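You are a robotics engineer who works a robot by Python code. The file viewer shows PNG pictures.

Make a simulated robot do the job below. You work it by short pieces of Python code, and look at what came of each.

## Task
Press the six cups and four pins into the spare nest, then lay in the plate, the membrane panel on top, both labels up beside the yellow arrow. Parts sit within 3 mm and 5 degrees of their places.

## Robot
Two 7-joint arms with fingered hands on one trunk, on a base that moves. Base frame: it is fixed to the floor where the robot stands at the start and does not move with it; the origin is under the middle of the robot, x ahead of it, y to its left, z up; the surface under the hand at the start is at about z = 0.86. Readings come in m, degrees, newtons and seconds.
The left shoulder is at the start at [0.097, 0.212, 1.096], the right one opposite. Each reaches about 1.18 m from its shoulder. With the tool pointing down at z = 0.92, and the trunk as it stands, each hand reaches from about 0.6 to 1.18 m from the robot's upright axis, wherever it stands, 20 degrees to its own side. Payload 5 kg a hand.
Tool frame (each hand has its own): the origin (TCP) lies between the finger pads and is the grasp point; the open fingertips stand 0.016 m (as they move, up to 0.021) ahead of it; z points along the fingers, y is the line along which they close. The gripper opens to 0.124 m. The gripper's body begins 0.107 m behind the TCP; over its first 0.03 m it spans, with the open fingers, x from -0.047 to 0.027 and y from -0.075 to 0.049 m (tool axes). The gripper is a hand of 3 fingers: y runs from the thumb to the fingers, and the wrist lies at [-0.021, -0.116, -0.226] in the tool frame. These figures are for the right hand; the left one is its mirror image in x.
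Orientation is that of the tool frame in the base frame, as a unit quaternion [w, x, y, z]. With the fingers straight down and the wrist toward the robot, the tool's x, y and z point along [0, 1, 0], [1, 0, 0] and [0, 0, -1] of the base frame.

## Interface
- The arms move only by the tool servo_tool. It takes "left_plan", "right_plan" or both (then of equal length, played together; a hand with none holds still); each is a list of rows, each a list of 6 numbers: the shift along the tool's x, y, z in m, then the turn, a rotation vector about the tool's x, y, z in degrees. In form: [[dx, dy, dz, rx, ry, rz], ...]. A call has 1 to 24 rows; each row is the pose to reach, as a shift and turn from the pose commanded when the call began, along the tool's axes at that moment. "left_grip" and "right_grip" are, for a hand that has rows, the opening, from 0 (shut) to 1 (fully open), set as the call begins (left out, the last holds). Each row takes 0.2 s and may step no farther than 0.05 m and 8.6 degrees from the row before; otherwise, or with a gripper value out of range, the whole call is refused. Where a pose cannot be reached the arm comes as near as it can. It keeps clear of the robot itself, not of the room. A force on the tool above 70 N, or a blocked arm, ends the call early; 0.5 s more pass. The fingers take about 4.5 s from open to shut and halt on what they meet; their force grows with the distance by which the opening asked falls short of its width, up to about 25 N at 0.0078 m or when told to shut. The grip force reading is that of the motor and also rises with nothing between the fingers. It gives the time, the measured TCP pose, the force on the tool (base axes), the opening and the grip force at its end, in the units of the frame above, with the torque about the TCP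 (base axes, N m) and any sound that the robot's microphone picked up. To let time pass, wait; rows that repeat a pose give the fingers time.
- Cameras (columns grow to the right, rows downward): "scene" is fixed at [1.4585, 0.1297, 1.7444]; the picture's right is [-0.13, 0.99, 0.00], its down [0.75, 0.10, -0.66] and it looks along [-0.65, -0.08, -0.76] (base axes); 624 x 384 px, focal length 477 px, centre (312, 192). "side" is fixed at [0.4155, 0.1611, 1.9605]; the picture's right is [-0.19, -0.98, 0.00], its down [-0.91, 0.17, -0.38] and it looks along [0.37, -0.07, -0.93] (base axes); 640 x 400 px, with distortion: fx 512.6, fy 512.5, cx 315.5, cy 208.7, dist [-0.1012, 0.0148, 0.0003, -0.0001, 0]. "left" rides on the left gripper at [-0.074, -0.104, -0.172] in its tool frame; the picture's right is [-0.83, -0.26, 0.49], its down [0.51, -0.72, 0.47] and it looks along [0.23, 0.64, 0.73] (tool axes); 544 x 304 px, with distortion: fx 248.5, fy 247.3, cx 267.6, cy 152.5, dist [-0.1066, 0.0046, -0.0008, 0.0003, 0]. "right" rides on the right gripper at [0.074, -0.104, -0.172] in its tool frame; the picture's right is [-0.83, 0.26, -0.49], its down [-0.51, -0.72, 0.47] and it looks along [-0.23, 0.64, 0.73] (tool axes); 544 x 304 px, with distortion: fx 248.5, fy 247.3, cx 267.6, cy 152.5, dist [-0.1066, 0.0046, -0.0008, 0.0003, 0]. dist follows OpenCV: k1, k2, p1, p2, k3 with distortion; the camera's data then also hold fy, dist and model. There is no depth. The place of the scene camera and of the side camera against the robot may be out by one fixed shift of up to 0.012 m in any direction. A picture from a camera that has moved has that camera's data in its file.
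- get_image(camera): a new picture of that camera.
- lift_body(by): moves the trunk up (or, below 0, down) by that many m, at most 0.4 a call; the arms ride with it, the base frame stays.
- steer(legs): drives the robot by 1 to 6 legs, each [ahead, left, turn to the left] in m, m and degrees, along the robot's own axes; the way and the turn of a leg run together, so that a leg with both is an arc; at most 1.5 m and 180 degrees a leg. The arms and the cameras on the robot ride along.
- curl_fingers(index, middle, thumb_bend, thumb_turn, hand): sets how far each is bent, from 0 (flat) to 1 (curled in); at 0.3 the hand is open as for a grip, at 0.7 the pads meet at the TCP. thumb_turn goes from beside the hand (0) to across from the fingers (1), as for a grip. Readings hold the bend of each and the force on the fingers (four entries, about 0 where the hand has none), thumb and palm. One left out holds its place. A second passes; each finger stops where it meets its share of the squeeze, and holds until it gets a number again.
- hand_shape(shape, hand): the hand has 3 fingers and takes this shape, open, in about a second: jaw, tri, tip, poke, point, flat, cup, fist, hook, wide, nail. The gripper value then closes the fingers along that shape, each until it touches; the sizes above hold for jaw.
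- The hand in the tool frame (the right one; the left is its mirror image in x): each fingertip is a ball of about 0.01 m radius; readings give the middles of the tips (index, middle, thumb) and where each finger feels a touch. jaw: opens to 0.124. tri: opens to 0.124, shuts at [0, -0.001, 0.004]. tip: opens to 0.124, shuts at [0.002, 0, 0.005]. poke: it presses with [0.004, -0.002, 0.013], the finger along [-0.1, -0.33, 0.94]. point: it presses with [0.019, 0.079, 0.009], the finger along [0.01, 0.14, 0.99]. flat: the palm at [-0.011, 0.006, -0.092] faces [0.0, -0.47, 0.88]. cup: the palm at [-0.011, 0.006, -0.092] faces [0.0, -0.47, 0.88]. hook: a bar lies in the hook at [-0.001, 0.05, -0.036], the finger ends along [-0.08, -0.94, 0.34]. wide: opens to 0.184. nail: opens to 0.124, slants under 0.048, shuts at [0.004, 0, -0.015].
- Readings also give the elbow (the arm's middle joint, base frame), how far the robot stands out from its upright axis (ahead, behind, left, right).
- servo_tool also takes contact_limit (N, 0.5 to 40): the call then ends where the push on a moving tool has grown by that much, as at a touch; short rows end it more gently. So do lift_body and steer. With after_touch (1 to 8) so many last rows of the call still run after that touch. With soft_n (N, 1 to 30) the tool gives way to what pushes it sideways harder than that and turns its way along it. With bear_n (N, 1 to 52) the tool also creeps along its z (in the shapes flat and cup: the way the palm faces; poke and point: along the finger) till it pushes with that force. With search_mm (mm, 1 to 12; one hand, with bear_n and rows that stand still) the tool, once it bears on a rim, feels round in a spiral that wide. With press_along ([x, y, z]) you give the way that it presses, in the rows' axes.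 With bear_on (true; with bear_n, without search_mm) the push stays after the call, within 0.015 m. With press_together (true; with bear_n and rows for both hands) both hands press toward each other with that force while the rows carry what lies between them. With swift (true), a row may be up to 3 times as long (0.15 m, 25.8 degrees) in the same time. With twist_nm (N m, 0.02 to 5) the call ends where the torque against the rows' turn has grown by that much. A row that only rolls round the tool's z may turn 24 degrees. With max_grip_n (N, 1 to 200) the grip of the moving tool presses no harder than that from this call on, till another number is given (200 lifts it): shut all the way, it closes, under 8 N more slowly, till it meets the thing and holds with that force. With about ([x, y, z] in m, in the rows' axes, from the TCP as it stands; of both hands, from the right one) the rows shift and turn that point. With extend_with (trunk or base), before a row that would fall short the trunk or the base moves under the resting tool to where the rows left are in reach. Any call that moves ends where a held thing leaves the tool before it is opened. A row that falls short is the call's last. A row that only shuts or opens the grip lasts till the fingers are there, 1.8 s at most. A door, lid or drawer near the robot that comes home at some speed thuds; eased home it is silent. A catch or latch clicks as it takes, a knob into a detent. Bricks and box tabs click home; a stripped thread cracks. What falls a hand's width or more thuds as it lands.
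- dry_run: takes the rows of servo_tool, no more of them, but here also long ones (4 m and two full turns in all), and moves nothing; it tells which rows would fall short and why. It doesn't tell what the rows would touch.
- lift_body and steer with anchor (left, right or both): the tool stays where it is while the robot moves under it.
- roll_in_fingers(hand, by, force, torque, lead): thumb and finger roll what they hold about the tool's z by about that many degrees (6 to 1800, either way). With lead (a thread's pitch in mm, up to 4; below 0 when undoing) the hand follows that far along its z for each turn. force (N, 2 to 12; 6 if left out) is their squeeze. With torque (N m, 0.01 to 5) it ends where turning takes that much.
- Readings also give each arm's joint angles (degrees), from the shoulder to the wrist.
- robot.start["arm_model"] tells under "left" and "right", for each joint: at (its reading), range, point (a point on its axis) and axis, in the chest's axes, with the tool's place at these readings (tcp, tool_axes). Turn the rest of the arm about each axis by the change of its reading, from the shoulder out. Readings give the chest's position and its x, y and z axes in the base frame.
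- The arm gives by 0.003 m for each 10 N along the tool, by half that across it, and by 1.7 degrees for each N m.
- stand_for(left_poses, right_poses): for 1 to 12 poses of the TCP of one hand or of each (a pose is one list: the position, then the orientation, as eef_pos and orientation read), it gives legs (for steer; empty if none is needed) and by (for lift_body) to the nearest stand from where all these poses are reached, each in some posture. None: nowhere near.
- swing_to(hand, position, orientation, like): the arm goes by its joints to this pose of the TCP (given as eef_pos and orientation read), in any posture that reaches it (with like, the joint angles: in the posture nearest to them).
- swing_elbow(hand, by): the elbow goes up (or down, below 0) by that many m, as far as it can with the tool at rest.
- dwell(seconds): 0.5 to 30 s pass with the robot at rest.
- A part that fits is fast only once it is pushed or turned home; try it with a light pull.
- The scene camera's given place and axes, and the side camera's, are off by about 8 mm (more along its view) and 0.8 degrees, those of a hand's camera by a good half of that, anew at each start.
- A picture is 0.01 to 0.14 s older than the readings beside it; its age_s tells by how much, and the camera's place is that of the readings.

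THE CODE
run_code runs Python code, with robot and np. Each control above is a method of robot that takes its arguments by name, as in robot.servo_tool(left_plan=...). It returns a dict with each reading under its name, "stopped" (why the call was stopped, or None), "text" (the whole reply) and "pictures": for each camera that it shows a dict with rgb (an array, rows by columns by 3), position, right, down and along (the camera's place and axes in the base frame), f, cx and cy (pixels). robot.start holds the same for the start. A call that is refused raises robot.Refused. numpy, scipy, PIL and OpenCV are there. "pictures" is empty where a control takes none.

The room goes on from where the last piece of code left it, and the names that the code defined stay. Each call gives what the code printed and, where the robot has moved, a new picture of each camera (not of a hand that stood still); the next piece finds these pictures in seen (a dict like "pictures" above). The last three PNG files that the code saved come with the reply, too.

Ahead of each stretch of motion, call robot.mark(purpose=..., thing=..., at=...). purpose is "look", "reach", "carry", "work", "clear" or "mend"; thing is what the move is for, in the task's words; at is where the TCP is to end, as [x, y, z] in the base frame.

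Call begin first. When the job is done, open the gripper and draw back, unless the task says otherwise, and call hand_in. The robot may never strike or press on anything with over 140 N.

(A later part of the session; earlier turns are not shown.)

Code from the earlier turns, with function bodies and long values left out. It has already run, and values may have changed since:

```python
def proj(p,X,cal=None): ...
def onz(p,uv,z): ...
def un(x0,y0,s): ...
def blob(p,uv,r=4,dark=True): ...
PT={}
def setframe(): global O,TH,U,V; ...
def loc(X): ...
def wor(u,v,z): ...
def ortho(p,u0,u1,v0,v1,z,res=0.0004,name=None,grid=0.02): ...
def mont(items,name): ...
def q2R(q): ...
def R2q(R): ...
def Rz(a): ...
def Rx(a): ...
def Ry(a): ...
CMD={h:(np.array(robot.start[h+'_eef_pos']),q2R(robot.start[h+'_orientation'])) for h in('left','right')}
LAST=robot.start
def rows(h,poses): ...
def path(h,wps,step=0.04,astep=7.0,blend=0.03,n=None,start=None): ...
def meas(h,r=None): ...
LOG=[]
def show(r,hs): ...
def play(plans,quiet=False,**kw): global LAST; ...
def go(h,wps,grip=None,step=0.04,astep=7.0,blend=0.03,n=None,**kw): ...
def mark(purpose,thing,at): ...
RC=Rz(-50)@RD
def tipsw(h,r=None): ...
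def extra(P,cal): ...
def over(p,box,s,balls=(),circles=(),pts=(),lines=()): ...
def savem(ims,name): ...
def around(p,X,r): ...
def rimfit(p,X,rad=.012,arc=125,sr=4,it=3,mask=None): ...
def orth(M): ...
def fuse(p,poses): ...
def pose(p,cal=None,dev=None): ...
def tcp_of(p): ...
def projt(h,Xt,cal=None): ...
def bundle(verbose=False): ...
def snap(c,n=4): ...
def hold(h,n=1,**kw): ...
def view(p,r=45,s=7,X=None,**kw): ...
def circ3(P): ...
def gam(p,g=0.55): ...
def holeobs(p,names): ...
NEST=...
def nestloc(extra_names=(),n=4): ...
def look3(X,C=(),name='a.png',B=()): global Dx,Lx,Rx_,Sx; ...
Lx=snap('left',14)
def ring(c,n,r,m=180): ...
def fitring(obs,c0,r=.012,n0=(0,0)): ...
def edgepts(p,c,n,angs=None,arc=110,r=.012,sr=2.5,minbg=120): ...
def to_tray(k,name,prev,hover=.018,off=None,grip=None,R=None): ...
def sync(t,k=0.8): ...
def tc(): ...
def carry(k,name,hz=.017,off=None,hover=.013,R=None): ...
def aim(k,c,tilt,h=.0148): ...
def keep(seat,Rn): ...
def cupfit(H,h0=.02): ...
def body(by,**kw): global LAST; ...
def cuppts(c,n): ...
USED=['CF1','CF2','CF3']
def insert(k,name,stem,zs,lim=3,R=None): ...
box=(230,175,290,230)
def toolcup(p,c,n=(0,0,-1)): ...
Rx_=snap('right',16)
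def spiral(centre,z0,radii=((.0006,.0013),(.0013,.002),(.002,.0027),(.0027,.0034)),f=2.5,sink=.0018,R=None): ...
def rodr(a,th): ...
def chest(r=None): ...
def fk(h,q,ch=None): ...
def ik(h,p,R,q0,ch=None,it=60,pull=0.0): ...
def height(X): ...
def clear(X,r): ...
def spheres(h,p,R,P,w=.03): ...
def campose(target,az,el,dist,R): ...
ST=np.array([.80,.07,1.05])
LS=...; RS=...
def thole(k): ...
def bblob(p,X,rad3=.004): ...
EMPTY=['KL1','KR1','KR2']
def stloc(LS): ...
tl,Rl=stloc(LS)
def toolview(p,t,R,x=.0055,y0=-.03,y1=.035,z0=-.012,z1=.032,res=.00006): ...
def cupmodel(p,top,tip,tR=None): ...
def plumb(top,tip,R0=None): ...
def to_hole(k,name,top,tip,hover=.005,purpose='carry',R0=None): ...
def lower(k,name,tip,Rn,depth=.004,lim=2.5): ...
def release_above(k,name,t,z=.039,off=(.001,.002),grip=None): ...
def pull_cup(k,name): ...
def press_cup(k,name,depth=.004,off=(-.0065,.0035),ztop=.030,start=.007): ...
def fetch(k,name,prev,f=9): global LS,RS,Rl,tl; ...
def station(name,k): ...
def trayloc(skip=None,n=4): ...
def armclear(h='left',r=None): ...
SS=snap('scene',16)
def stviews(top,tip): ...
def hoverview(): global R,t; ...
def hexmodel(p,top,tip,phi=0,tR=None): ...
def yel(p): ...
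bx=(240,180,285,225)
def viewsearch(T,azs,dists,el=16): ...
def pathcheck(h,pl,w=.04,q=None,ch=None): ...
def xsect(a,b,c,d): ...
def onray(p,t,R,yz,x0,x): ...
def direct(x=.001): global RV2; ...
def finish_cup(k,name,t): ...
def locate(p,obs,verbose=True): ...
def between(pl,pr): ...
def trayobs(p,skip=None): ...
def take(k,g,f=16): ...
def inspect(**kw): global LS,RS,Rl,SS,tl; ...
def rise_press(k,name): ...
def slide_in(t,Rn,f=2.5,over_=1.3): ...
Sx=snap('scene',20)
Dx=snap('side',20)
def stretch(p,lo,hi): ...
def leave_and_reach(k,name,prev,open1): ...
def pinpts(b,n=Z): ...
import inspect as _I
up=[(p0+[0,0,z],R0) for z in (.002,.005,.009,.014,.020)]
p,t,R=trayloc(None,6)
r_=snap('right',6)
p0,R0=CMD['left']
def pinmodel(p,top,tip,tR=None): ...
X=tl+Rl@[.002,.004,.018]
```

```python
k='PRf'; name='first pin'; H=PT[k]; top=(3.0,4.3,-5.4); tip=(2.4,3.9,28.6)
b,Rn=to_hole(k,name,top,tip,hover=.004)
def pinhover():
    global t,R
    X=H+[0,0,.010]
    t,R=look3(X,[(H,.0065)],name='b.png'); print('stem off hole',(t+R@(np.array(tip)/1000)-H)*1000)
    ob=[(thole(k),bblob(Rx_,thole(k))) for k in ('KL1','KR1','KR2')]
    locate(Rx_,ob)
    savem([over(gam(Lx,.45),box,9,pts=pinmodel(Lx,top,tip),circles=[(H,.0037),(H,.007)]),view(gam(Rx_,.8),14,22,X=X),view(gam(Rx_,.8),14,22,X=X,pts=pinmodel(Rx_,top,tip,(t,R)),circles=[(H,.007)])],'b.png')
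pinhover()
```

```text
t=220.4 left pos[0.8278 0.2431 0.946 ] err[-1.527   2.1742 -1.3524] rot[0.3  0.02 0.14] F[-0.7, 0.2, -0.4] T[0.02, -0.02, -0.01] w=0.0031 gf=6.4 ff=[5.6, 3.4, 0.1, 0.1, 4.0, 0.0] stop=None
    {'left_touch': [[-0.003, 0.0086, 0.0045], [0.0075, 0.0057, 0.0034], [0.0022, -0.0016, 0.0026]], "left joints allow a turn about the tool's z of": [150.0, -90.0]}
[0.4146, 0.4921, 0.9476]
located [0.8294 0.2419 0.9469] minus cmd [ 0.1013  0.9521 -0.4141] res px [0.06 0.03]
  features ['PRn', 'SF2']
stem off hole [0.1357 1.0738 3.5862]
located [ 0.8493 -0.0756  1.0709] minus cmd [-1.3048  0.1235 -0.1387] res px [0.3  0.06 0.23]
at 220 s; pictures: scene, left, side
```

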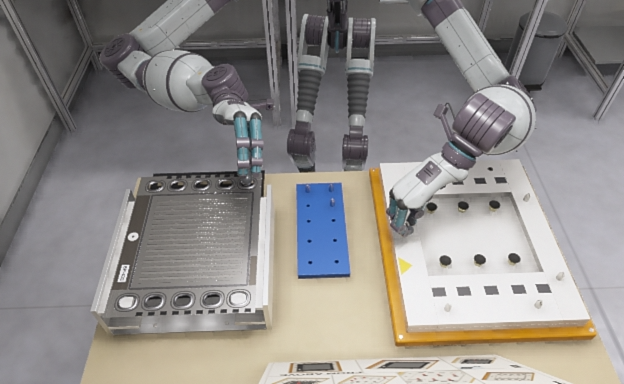

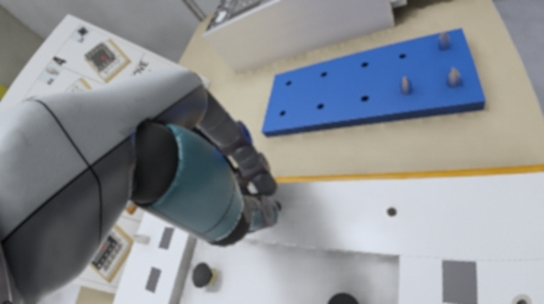

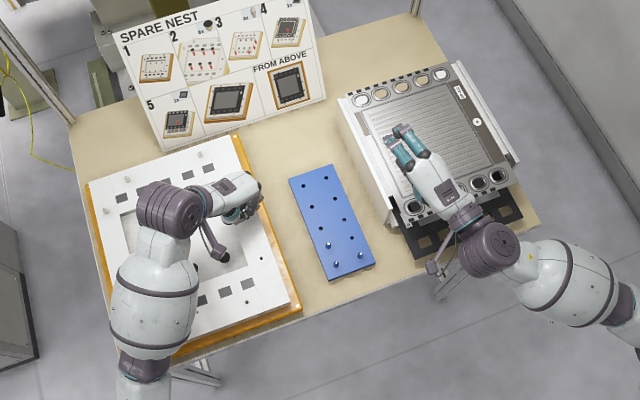

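View b.png

```text
The path b.png is not an absolute path, it should start with `/`. Maybe you meant /b.png?
```

```python
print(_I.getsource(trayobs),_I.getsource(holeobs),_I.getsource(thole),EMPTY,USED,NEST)
def bothloc(n=6):
    p=snap('left',n); ob=[(PT[k],uv) for k,uv in holeobs(p,[k for k in NEST if k not in USED])]+trayobs(p,None)
    t,R=locate(p,ob) if ob else tcp_of(p); return p,t,R
Lx,t,R=bothloc(8); print('stem off hole',(t+R@(np.array(tip)/1000)-H)*1000)
X=H+[0,0,.01]
savem([over(gam(Lx,.45),box,9,pts=pinmodel(Lx,top,tip),circles=[(H,.0037),(H,.007)]),view(gam(Rx_,.8),14,22,X=X),view(gam(Rx_,.8),14,22,X=X,pts=pinmodel(Rx_,top,tip,(t,R)),circles=[(H,.007)])],'c.png')
```

```text
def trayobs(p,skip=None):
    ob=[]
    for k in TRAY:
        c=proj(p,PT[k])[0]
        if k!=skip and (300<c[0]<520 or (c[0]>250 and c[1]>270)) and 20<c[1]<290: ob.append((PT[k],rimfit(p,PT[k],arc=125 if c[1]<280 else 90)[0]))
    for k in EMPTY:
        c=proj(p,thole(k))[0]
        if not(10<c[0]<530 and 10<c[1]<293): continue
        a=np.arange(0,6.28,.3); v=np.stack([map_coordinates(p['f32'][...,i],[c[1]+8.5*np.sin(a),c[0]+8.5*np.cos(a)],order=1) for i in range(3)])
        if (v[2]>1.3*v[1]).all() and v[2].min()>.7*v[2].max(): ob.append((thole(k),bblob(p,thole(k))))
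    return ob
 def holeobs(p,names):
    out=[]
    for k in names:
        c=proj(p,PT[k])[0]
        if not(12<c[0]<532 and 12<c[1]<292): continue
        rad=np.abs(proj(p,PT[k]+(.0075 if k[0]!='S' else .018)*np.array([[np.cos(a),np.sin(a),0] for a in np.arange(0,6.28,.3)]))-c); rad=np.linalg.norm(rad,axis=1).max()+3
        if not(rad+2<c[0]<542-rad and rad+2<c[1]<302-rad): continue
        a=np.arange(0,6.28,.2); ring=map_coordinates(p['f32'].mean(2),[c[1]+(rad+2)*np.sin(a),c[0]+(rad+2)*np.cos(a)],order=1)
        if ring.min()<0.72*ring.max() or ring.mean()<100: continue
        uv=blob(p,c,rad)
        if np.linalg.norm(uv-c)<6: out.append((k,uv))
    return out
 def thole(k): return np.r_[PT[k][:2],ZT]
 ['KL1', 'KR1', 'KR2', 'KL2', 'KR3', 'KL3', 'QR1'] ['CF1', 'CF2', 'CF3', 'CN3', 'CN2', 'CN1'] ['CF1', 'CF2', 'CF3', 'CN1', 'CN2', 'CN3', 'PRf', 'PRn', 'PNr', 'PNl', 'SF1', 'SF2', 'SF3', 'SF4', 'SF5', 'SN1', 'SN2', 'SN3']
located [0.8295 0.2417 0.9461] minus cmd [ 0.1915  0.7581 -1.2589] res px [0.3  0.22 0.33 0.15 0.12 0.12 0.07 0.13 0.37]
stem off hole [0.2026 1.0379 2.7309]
at 220 s; pictures: none, as the robot has not moved
```

```python
import os
print(os.getcwd(),[(f,os.path.getsize(f)) for f in os.listdir('.') if f.endswith('png')][:30], proj(Rx_,X))
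savem([over(gam(Lx,.45),box,8,pts=pinmodel(Lx,top,tip),circles=[(H,.0037),(H,.007)]),view(gam(Rx_,.8),14,18,X=X),view(gam(Rx_,.8),14,18,X=X,pts=pinmodel(Rx_,top,tip,(t,R)),circles=[(H,.007)])],'a.png')
```

```text
/workdir/runs/start0 [('a.png', 313919), ('c.png', 4667769), ('b.png', 4670235)] [[-29.6028 119.3625]]
at 220 s; pictures: none, as the robot has not moved
```

```python
def pinhover():
    global t,R,Lx,Sx,Dx
    X=H+[0,0,.012]
    Lx,t,R=bothloc(8); Sx=snap('scene',8); Dx=snap('side',8); print('stem off hole',(t+R@(np.array(tip)/1000)-H)*1000)
    savem([over(gam(Lx,.45),box,9,pts=pinmodel(Lx,top,tip),circles=[(H,.0037),(H,.007)]),view(gam(Dx),11,18,X=X,pts=pinmodel(Dx,top,tip,(t,R))),view(gam(Sx),11,18,X=X,pts=pinmodel(Sx,top,tip,(t,R)))],'a.png')
pinhover()
```

```text
located [0.8295 0.2417 0.9461] minus cmd [ 0.19    0.7604 -1.2548] res px [0.3  0.21 0.32 0.15 0.12 0.12 0.07 0.13 0.36]
stem off hole [0.2012 1.0395 2.735 ]
at 220 s; pictures: a.png
```

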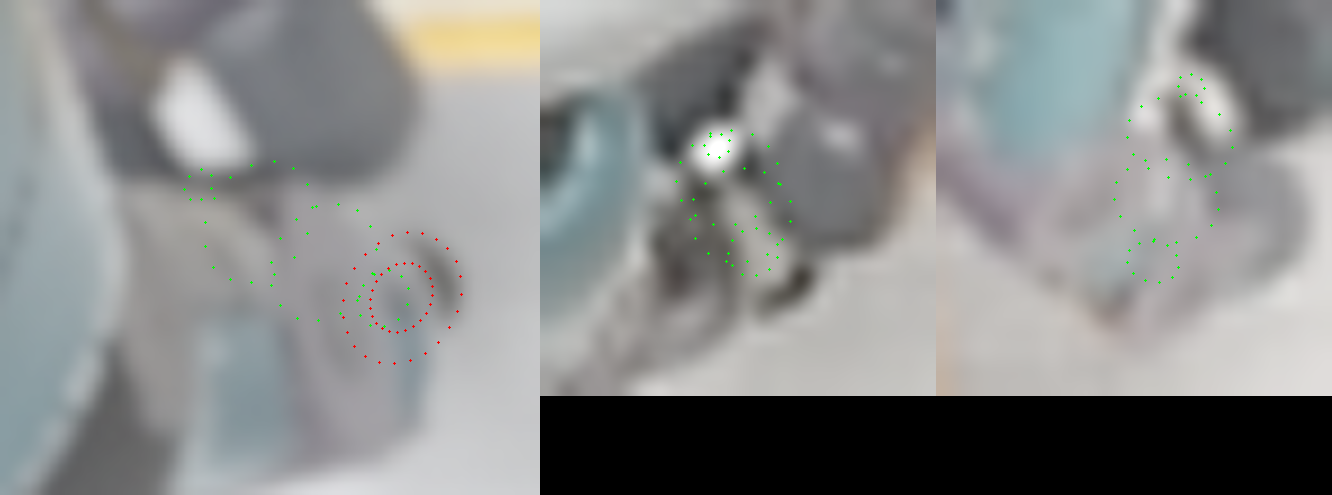

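```python
print(LAST['left_fingertips']); X=H+[0,0,.015]
b2=(240,180,270,205)
savem([over(gam(LS,.7),b2,14),over(gam(Lx,1.),b2,14),view(gam(Dx,.8),9,24,X=X),view(gam(Sx,1.),9,24,X=X)],'a.png')
print(R.T@(pose(Sx)[0]-t),R.T@(pose(Dx)[0]-t))
print(Lx['f32'].mean(2)[186:200,246:260].round().astype(int))
print(LS['f32'].mean(2)[186:200,246:260].round().astype(int))
```

```text
[[-0.0074, 0.0128, 0.0037], [0.0158, 0.008, 0.0037], [-0.0008, -0.0101, 0.0027]]
[ 0.4256  0.483  -0.7767] [-0.3427 -0.2021 -1.0039]
[[ 57  87 123 151 164 165 157 138 109  79  59  51  51  52]
 [ 56  89 127 157 169 170 165 151 128  97  69  54  51  51]
 [ 47  78 117 150 167 170 167 158 141 114  84  61  51  50]
 [ 37  60  98 136 159 167 168 162 150 129 100  72  54  49]
 [ 32  44  77 115 145 160 166 164 155 139 114  85  60  50]
 [ 32  36  57  90 123 145 156 158 152 139 118  90  64  50]
 [ 32  31  40  64  94 119 132 134 129 119 103  80  58  45]
 [ 35  32  32  43  64  83  94  95  90  82  72  58  44  37]
 [ 45  43  39  39  46  55  60  59  54  48  44  39  36  35]
 [ 65  62  57  52  52  53  52  49  44  40  38  39  41  42]
 [ 83  80  75  69  67  66  64  59  55  49  46  46  48  49]
 [ 92  89  85  82  82  82  81  77  72  66  59  53  49  48]
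 [ 90  91  90  88  89  91  92  90  88  81  71  60  50  45]
 [ 85  90  91  89  89  90  92  93  93  89  81  70  58  49]]
[[ 54  90 128 158 173 177 175 165 144 111  78  54  46  47]
 [ 54  93 133 162 175 179 178 173 159 133  98  66  49  45]
 [ 44  80 121 155 173 179 179 178 171 153 123  88  59  46]
 [ 33  59 100 140 166 177 179 180 179 169 146 110  73  50]
 [ 26  42  78 120 153 172 180 182 181 176 158 125  85  54]
 [ 25  30  57  95 133 162 176 179 175 167 153 125  89  58]
 [ 27  25  38  70 110 146 167 170 160 144 127 106  80  54]
 [ 33  29  32  56  94 133 157 159 142 114  91  74  57  42]
 [ 44  42  42  59  93 127 149 150 130  94  61  44  35  30]
 [ 56  55  55  67  92 119 136 137 118  84  51  32  25  24]
 [ 64  64  64  68  83 101 112 113  98  72  47  31  23  20]
 [ 62  65  65  65  70  78  85  86  77  62  48  38  28  21]
 [ 57  61  62  61  60  63  66  66  64  59  55  48  39  29]
 [ 53  56  58  59  59  60  59  59  58  59  60  58  52  43]]
at 220 s; pictures: a.png
```

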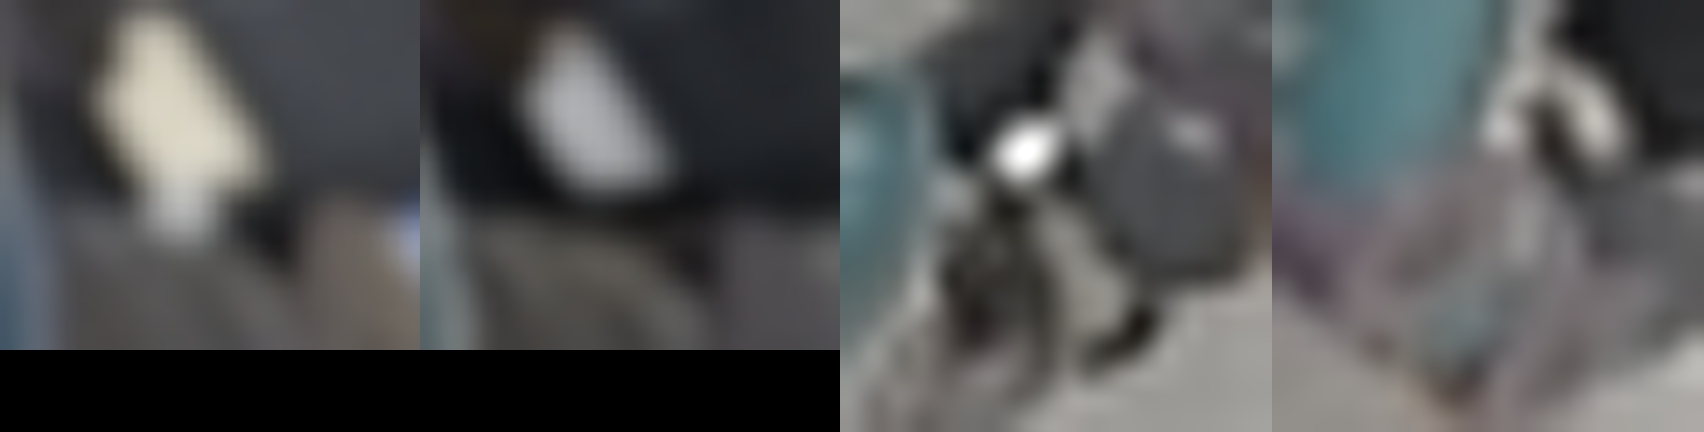

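```python
nestloc=lambda n=4:bothloc(n)
sync(t,.9)
def lowerpin(k,name,tip,Rn,lim=2.5,z0=.002):
    H=PT[k]; b=H-Rn@(np.array(tip)/1000); mark('work',name,b-[0,0,.012])
    zs=[z for z in (.003,.002,.001,0,-.001,-.002,-.0035,-.0055,-.0075,-.0095) if z<=z0]
    r=play({'left':[(b+[0,0,z],Rn) for z in zs]},contact_limit=lim)
    p,t,R=nestloc(n=3)
    if r['stopped']: CMD['left']=(np.r_[b[:2],t[2]],Rn)
    e=(t+R@(np.array(tip)/1000)-H); print('stem off hole',e*1000); return r,t,e,b
r,t,e,b=lowerpin(k,name,tip,Rn); tc()
```

```text
t=222.4 left pos[0.8295 0.2408 0.9417] err[ 0.173  -0.1258  7.8476] rot[-0.17 -0.03  0.24] F[0.3, -0.1, -0.5] T[-0.02, -0.01, 0.02] w=0.0037 gf=7.2 ff=[5.3, 3.1, 0.1, 0.0, 5.2, 0.0] stop=stopped in row 8 (left hand): the force on the tool changed by as much as was asked; the commanded pose now lies on the row's line, as far along as the tool got
    {'left_touch': [[-0.0032, 0.0072, 0.0037], [0.0085, 0.0063, 0.0038], [0.0013, -0.0024, 0.0034]], "left joints allow a turn about the tool's z of": [150.0, -90.0], 'stopped in row 8 (left hand)': "the force on the tool changed by as much as was asked; the commanded pose now lies on the row's line, as far along as the tool got"}
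located [0.8289 0.2402 0.9414] minus cmd [-0.617  -0.5521 -0.3394] res px [0.31 0.28 0.27 0.16 0.11 0.14 0.07 0.19 0.32]
stem off hole [-0.4363 -0.6114 -1.9937]
   touch circle [2.4382 3.9852 3.6465] 6.5 tilt [0.7 2.1] tips [[-0.0096, 0.0113, 0.0042], [0.0158, 0.008, 0.0037], [-0.0008, -0.0101, 0.0027]]
at 222 s; pictures: scene, left, side
```

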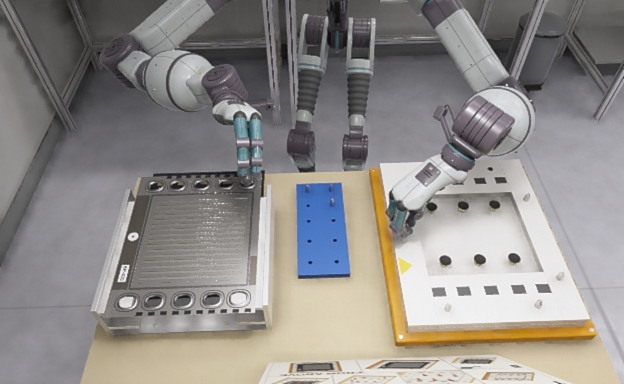

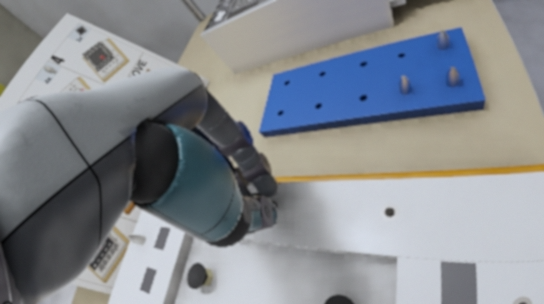

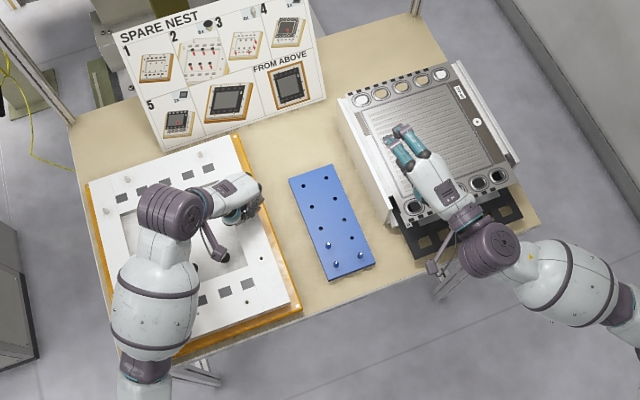

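```python
D0,S0,L0=Dx,Sx,Lx
top=(3.0,4.3,-7.2); tip=(2.4,3.9,26.8)
Lx,t,R=bothloc(8); Sx=snap('scene',12); Dx=snap('side',12); X=H+[0,0,.015]
savem([over(gam(Lx,.7),b2,14,pts=pinmodel(Lx,top,tip)),view(gam(Dx,.8),9,24,X=X),view(gam(Dx,.8),9,24,X=X,pts=pinmodel(Dx,top,tip,(t,R)),circles=[(H,.007)]),view(gam(Sx,1.),9,24,X=X,pts=pinmodel(Sx,top,tip,(t,R)))],'a.png')
for D_ in (D0,Dx):
    c=blob(D_,proj(D_,t+R@(np.array(top)/1000))[0],2.0,dark=False); print(c,(onz(D_,c,H[2]+(.034 if D_ is Dx else .0367))-H)*1000)
```

```text
located [0.8289 0.2402 0.9414] minus cmd [-0.4318 -0.681   0.0124] res px [0.3  0.28 0.26 0.16 0.11 0.13 0.08 0.18 0.34]
[243.4086 209.7172] [-0.0776  0.6366 36.7   ]
[244.2931 210.7218] [-1.5354 -0.6581 34.    ]
at 222 s; pictures: a.png
```

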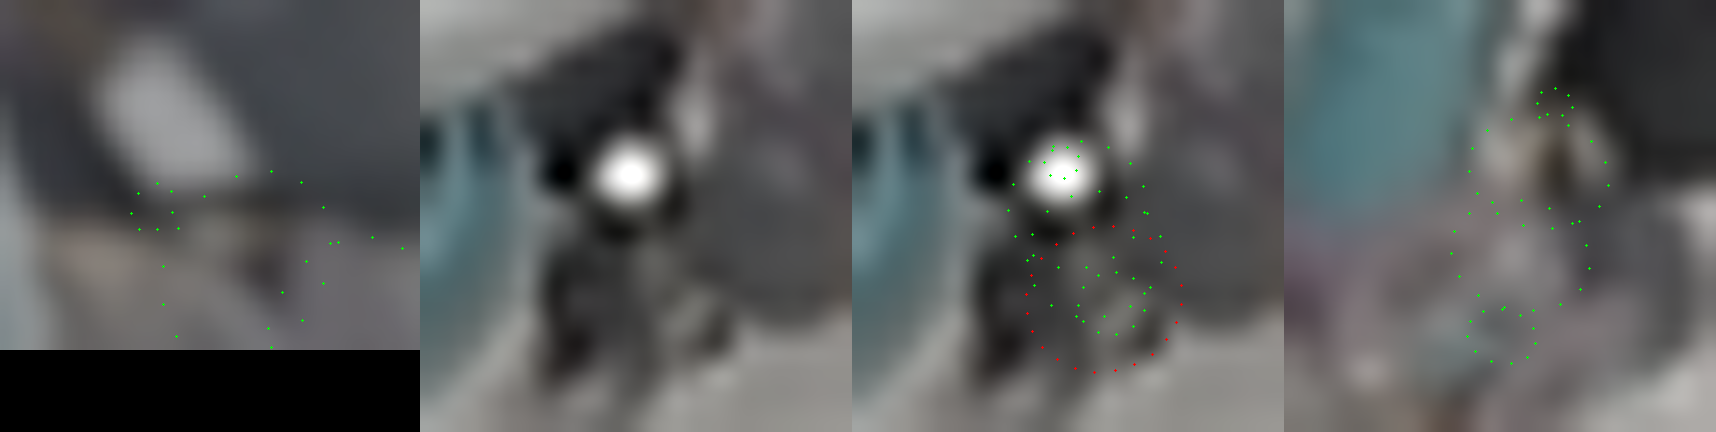

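```python
z0=t[2]
e=np.array([-.0008,-.0006,0]); CMD['left']=(t,Rn)
r=play({'left':[(t-e*s,Rn) for s in (.3,.6,1,1.3,1.3,1.3)]},bear_n=2.5); tc()
p,t2,R=nestloc(n=3); CMD['left']=(np.r_[(t-e*1.3)[:2],t2[2]],Rn); print('sunk',(z0-t2[2])*1000,(t2+R@(np.array(tip)/1000)-H)*1000)
```

```text
t=224.1 left pos[0.8293 0.2405 0.9399] err[-0.6351 -0.5248 -1.4729] rot[-0.17 -0.03  0.24] F[-0.5, -0.1, 2.3] T[-0.01, 0.01, -0.02] w=0.0028 gf=8.6 ff=[7.1, 3.6, 0.0, 0.0, 5.5, 0.1] stop=None
    {'left_mean force': [-0.51, -0.19, 1.9], 'left_touch': [[-0.0022, 0.0082, 0.0037], [0.0078, 0.0064, 0.0036], [0.0015, -0.0019, 0.0023]], 'right_mean force': [-0.18, -0.08, 0.15], "left joints allow a turn about the tool's z of": [150.0, -90.0]}
   touch circle [2.2129 4.0649 3.1732] 6.1 tilt [0.9 8.2] tips [[-0.0079, 0.0117, 0.0032], [0.0158, 0.008, 0.0037], [-0.0008, -0.0101, 0.0027]]
located [0.8303 0.2406 0.9377] minus cmd [ 1.0371  0.1358 -2.1819] res px [0.12 0.23 0.08 0.02 0.17 0.06 0.13 0.24]
sunk 3.6548665840915318 [ 0.9659 -0.2802 -3.8366]
at 224 s; pictures: scene, left, side
```

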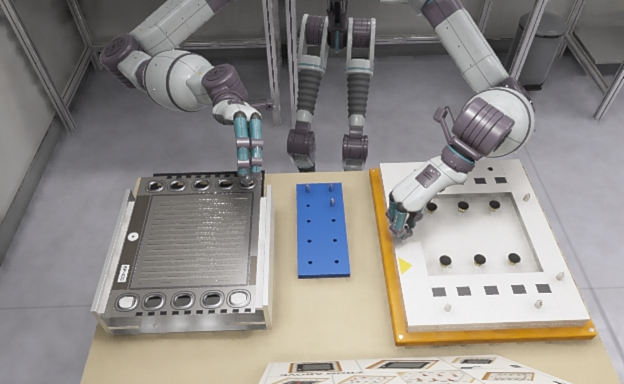

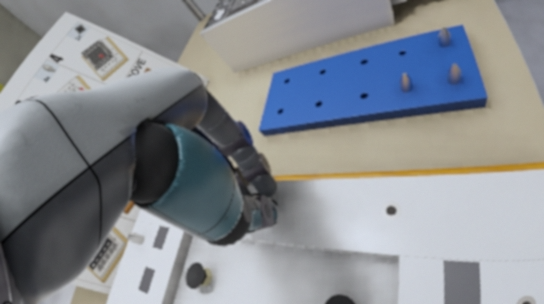

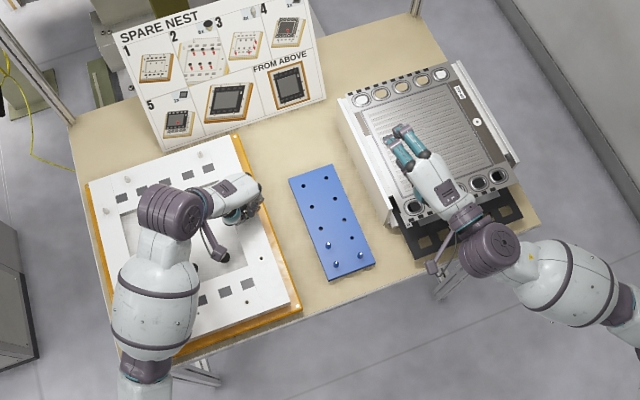

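```python
D1,S1,L1=Dx,Sx,Lx
Lx,t,R=bothloc(8); Sx=snap('scene',12); Dx=snap('side',12); X=H+[0,0,.015]
b3=(235,175,285,225)
savem([over(gam(L_,.55),b3,11) for L_ in (L0,L1,Lx)],'a.png')
savem([view(gam(D_,.8),9,16,X=X,circles=[(H,.007),(H+[0,0,.034],.0015)]) for D_ in (D0,D1,Dx)]+[view(gam(D_,.9),9,16,X=X+[0,0,.01],circles=[(H,.007),(H+[0,0,.034],.0015)]) for D_ in (S0,S1,Sx)],'b.png')
c=blob(Dx,[244.3,210.7],2.0,dark=False); print(c,(onz(Dx,c,H[2]+.034)-H)*1000)
```

```text
located [0.8304 0.2406 0.9376] minus cmd [ 0.452  -0.4253 -0.1369] res px [0.12 0.2  0.05 0.01 0.16 0.08 0.13 0.22]
[244.3844 210.6889] [-1.4992 -0.8564 34.    ]
at 224 s; pictures: a.png, b.png
```

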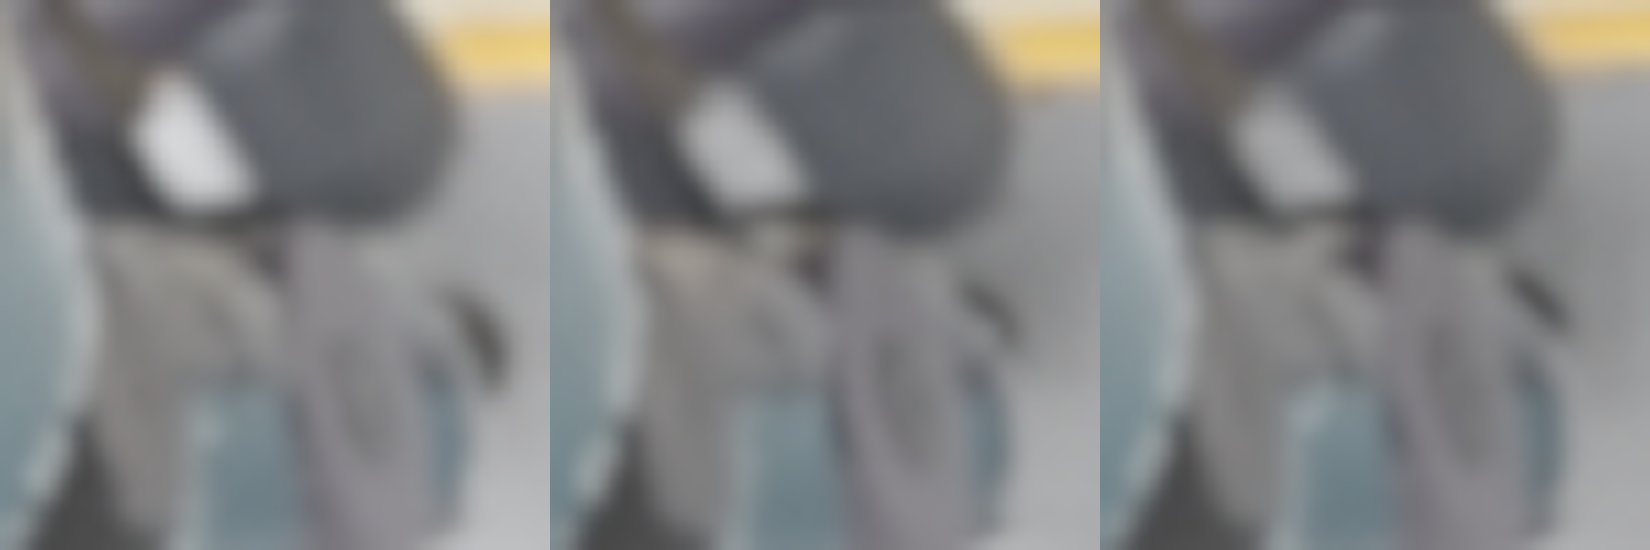

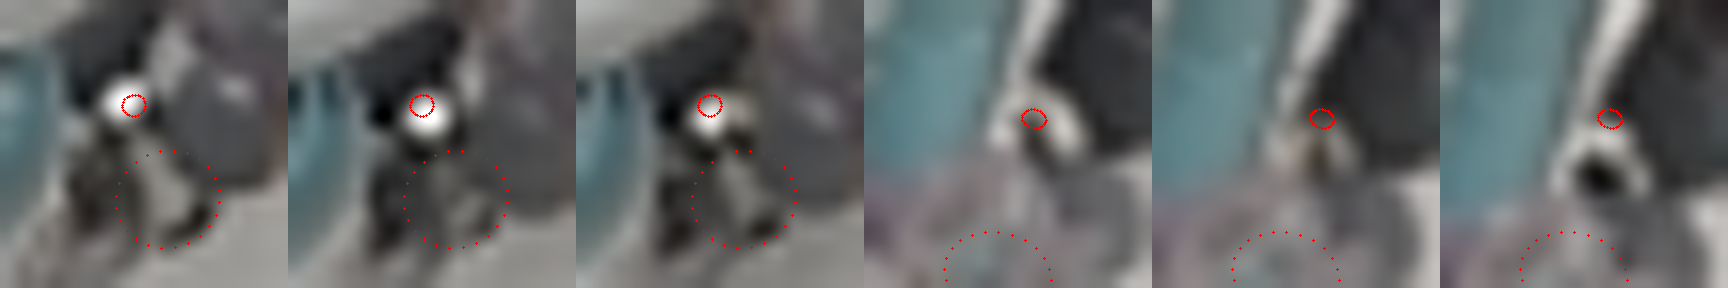

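```python
top=(3.0,4.3,-5.4); tip=(2.4,3.9,28.6)
CMD['left']=(t,Rn); b=H-Rn@(np.array(tip)/1000)+[.0005,0,0]
mark('work',name,b-[0,0,.012])
r=play({'left':[(b+[0,0,z],Rn) for z in (-.007,-.0085,-.010,-.0115,-.0125,-.0135,-.0145)]},contact_limit=9); tc()
if r['stopped']: keep(b,Rn)
p,t,R=nestloc(); print((t+R@(np.array(tip)/1000)-H)*1000)
```

```text
t=225.7 left pos[0.8279 0.2411 0.9346] err[-1.927   0.1742  5.7476] rot[-0.24 -0.17  0.24] F[0.6, -0.4, 7.1] T[-0.02, -0.04, -0.02] w=0.0024 gf=8.9 ff=[7.2, 3.4, 0.0, 0.1, 7.1, 0.0] stop=None
    {'left_touch': [[-0.0031, 0.0079, 0.0038], [0.0082, 0.0067, 0.0041], [0.0014, -0.0007, 0.0033]], "left joints allow a turn about the tool's z of": [150.0, -180.0]}
   touch circle [2.3371 5.2539 3.7866] 6.0 tilt [2.  4.4] tips [[-0.0098, 0.0108, 0.0049], [0.0158, 0.008, 0.0037], [-0.0006, -0.0092, 0.0033]]
located [0.8292 0.2407 0.9335] minus cmd [-0.6728 -0.2492  4.6214] res px [0.22 0.3  0.29 0.18 0.05 0.13 0.21 0.12 0.29]
[-0.0626 -0.2106 -9.8611]
at 226 s; pictures: scene, left, side
```

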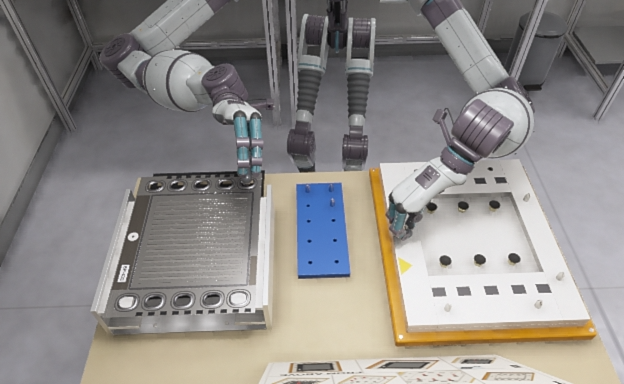

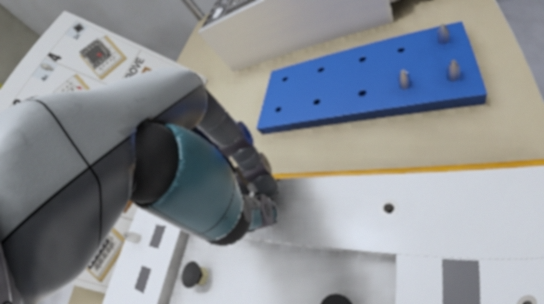

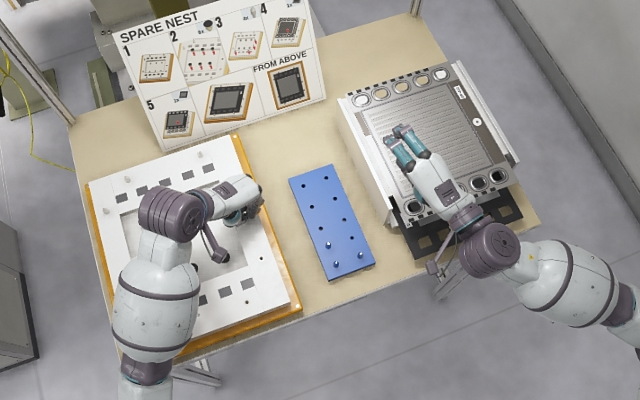

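```python
p0=CMD['left'][0].copy()
r=play({'left':[(p0+[0,0,z],Rn) for z in (-.0003,-.001,-.002,-.003,-.004)]},left_grip=0.0,max_grip_n=20,contact_limit=14); tc()
if r['stopped']: keep(b,Rn)
p,t,R=nestloc(); print((t+R@(np.array(tip)/1000)-H)*1000)
```

```text
t=227.1 left pos[0.8291 0.2422 0.9348] err[-0.727   1.2742  9.9476] rot[-0.31 -0.32  0.13] F[-0.8, 0.6, 12.1] T[0.01, -0.02, -0.01] w=0.0009 gf=19.7 ff=[14.2, 9.3, 0.0, 0.0, 18.9, 0.1] stop=None
    {'left_touch': [[-0.0028, 0.0083, 0.004], [0.0075, 0.0057, 0.0045], [0.0009, 0.0001, 0.0031]], "left joints allow a turn about the tool's z of": [150.0, -180.0]}
   touch circle [1.9769 5.4723 3.9909] 5.6 tilt [4.9 8.4] tips [[-0.0089, 0.0103, 0.0044], [0.0153, 0.0066, 0.0041], [-0.0001, -0.0074, 0.003]]
located [0.8292 0.2411 0.9319] minus cmd [-0.6146  0.1383  7.0074] res px [0.22 0.41 0.44 0.08 0.01 0.16 0.1  0.15 0.26]
[  0.0573   0.1507 -11.4628]
at 227 s; pictures: scene, side
```

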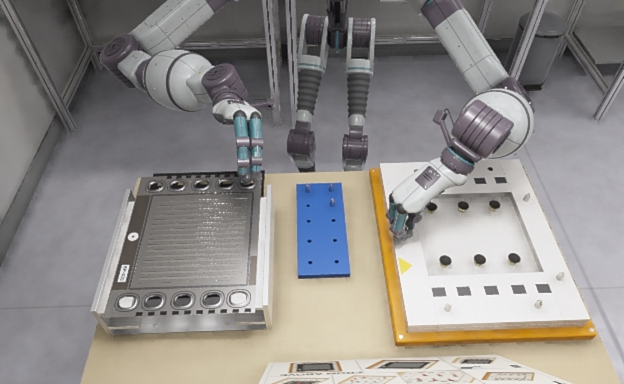

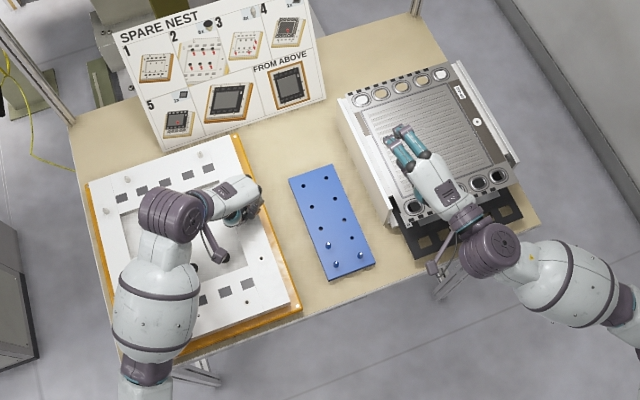

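```python
D2,S2,L2=Dx,Sx,Lx
Lx,t,R=bothloc(8); Sx=snap('scene',12); Dx=snap('side',12); X=H+[0,0,.01]
C=[(H,.007),(H+[0,0,.022],.0015)]
savem([over(gam(L2,.55),b3,11),over(gam(Lx,.55),b3,11),over(gam(Lx,.55),b3,11,pts=pinpts(H),circles=C)],'a.png')
savem([view(gam(Dx,.8),9,26,X=X,circles=C),view(gam(Sx,.9),9,26,X=X+[0,0,.005],circles=C)],'b.png')
c=blob(Dx,proj(Dx,H+[0,0,.023])[0],2.0,dark=False); print(c,(onz(Dx,c,H[2]+.022)-H)*1000)
print([(l['time_s'],l.get('heard')) for l in LOG if l.get('heard')])
```

```text
located [0.8292 0.2411 0.9319] minus cmd [-0.6167  0.1414  7.0116] res px [0.22 0.41 0.43 0.08 0.02 0.15 0.1  0.15 0.26]
[243.9947 212.0067] [ 0.7375  1.2825 22.    ]
[(23.7, 'snap'), (66.1, 'snap'), (111.4, 'snap'), (142.1, 'snap'), (169.8, 'snap'), (202.4, 'snap')]
at 227 s; pictures: a.png, b.png
```

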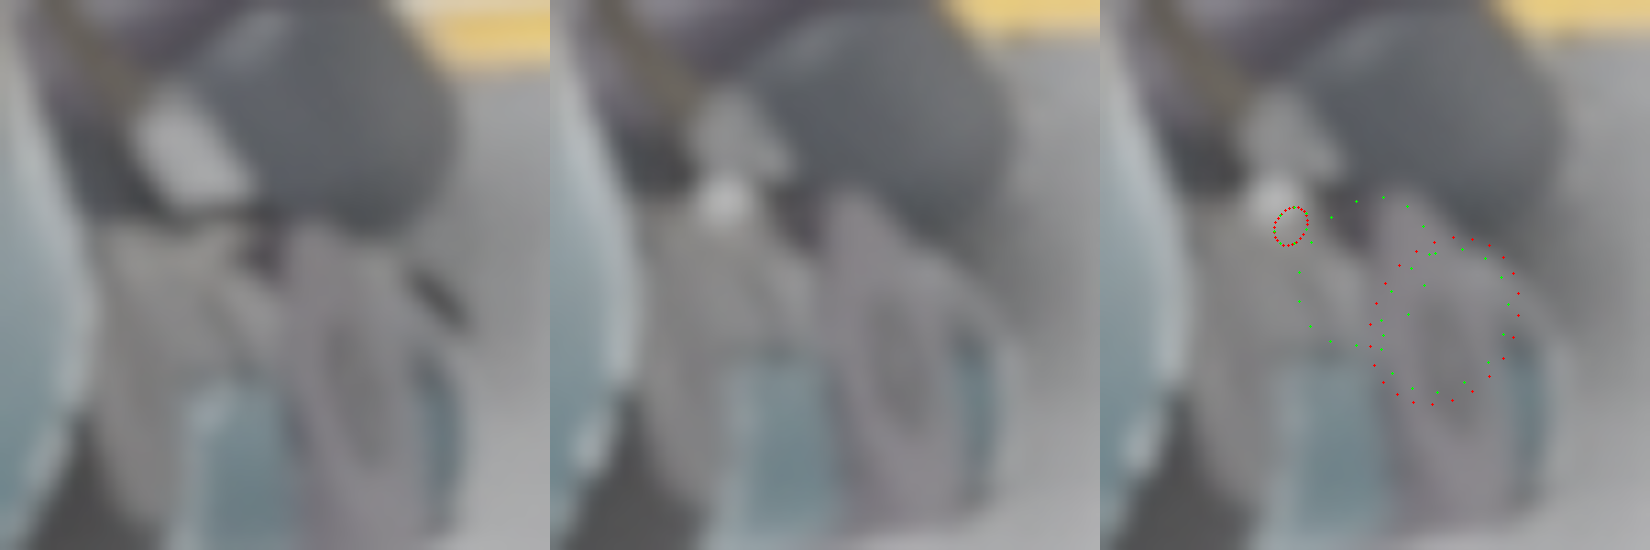

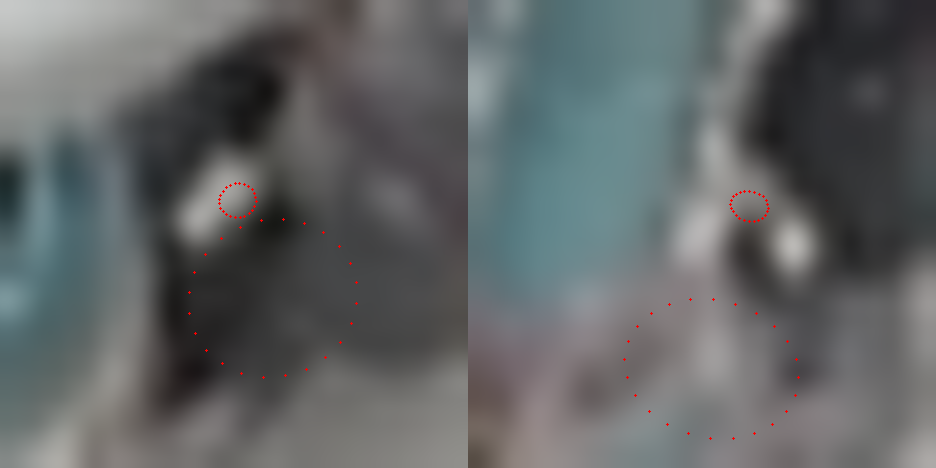

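```python
p0=CMD['left'][0].copy(); d=Rn@np.array([.0002,-.0008,0])
r=play({'left':[(p0+d*s+[0,0,z],Rn) for s,z in ((.5,-.001),(1,-.002),(1,-.003),(1,-.004),(1,-.005))]},contact_limit=12); tc()
if r['stopped']: keep(b,Rn)
Lx,t,R=nestloc(); print((t+R@(np.array(tip)/1000)-H)*1000)
savem([over(gam(Lx,.55),b3,11),over(gam(Lx,.55),b3,11,pts=pinpts(H),circles=C)],'a.png')
```

```text
t=228.4 left pos[0.8283 0.2414 0.931 ] err[-1.166  -0.2672 11.1535] rot[-0.31 -0.32  0.13] F[-0.6, -0.4, 18.0] T[0.0, 0.0, -0.03] w=0.0008 gf=20.4 ff=[15.6, 10.2, 0.1, 0.0, 26.3, 0.0] stop=None
    {'left_touch': [[-0.004, 0.0079, 0.0054], [0.0069, 0.0061, 0.0041], [-0.0004, -0.0026, 0.006]], "left joints allow a turn about the tool's z of": [150.0, -180.0]}
   touch circle [0.9541 3.7006 5.1605] 6.5 tilt [-7.7 -5.9] tips [[-0.0089, 0.0103, 0.0044], [0.0153, 0.0066, 0.0041], [0.0003, -0.0071, 0.0025]]
located [0.8288 0.2414 0.9298] minus cmd [-0.7116 -0.308   9.9524] res px [0.17 0.57 0.37 0.04 0.1  0.18 0.22 0.16 0.28]
[ -0.3304   0.4402 -13.5108]
at 228 s; pictures: scene, side, a.png
```

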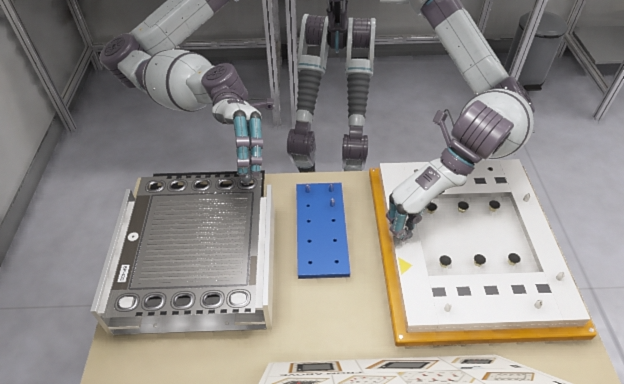

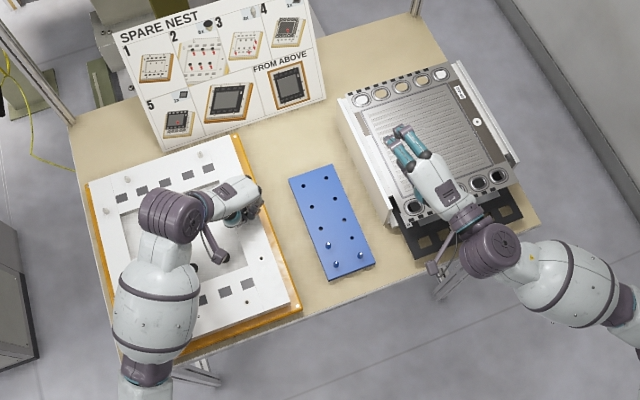

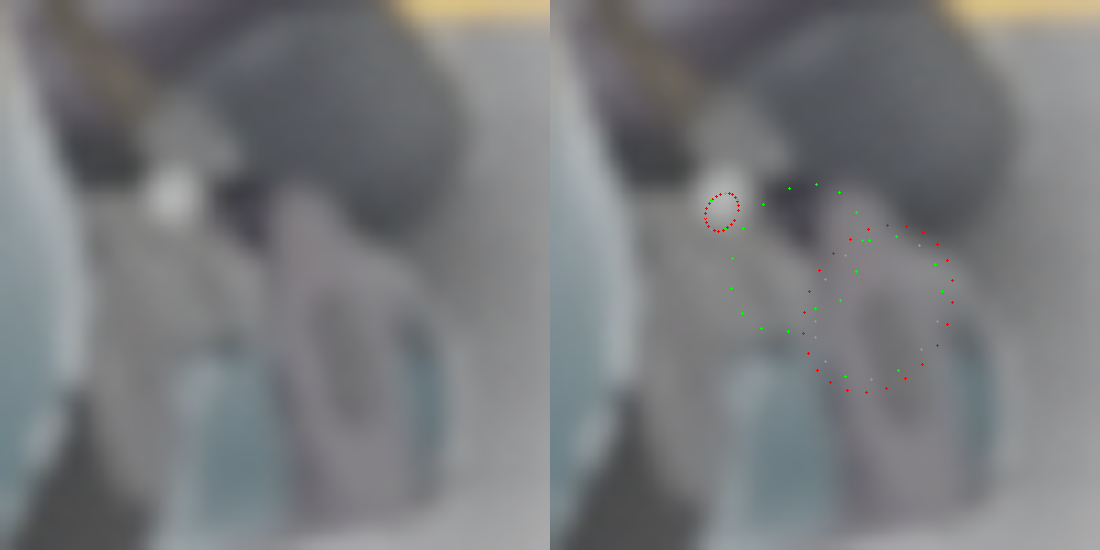

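```python
p0=CMD['left'][0].copy(); print(p0)
r=play({'left':[(np.r_[p0[:2],z],Rn) for z in (.922,.925,.928,.9305)]}); tc()
Lx,t,R=nestloc(); print((t-H)*1000)
savem([over(gam(Lx,.55),b3,11),over(gam(Lx,.55),b3,11,pts=pinpts(H),circles=C)],'a.png')
```

```text
[0.8295 0.2417 0.9198]
t=229.5 left pos[0.8301 0.2416 0.9326] err[ 0.634  -0.0672  2.1   ] rot[-0.17 -0.03  0.13] F[-2.1, -2.0, 1.1] T[-0.02, 0.04, 0.01] w=0.0006 gf=19.7 ff=[14.4, 8.4, 0.0, 0.0, 16.5, 0.1] stop=None
    {'left_touch': [[-0.0025, 0.0083, 0.005], [0.0081, 0.0057, 0.0035], [0.0005, 0.0009, 0.0031]], "left joints allow a turn about the tool's z of": [150.0, -180.0]}
   touch circle [2.5352 6.031  4.0585] 5.6 tilt [-4.9 12.3] tips [[-0.0096, 0.0104, 0.0053], [0.015, 0.0082, 0.0034], [0.0006, -0.0079, 0.0018]]
located [0.8294 0.2415 0.9299] minus cmd [-0.1121 -0.1708 -0.5691] res px [0.14 0.2  0.05 0.03 0.15 0.15 0.13 0.26]
[-4.9203  1.9489 15.0839]
at 230 s; pictures: scene, side, a.png
```

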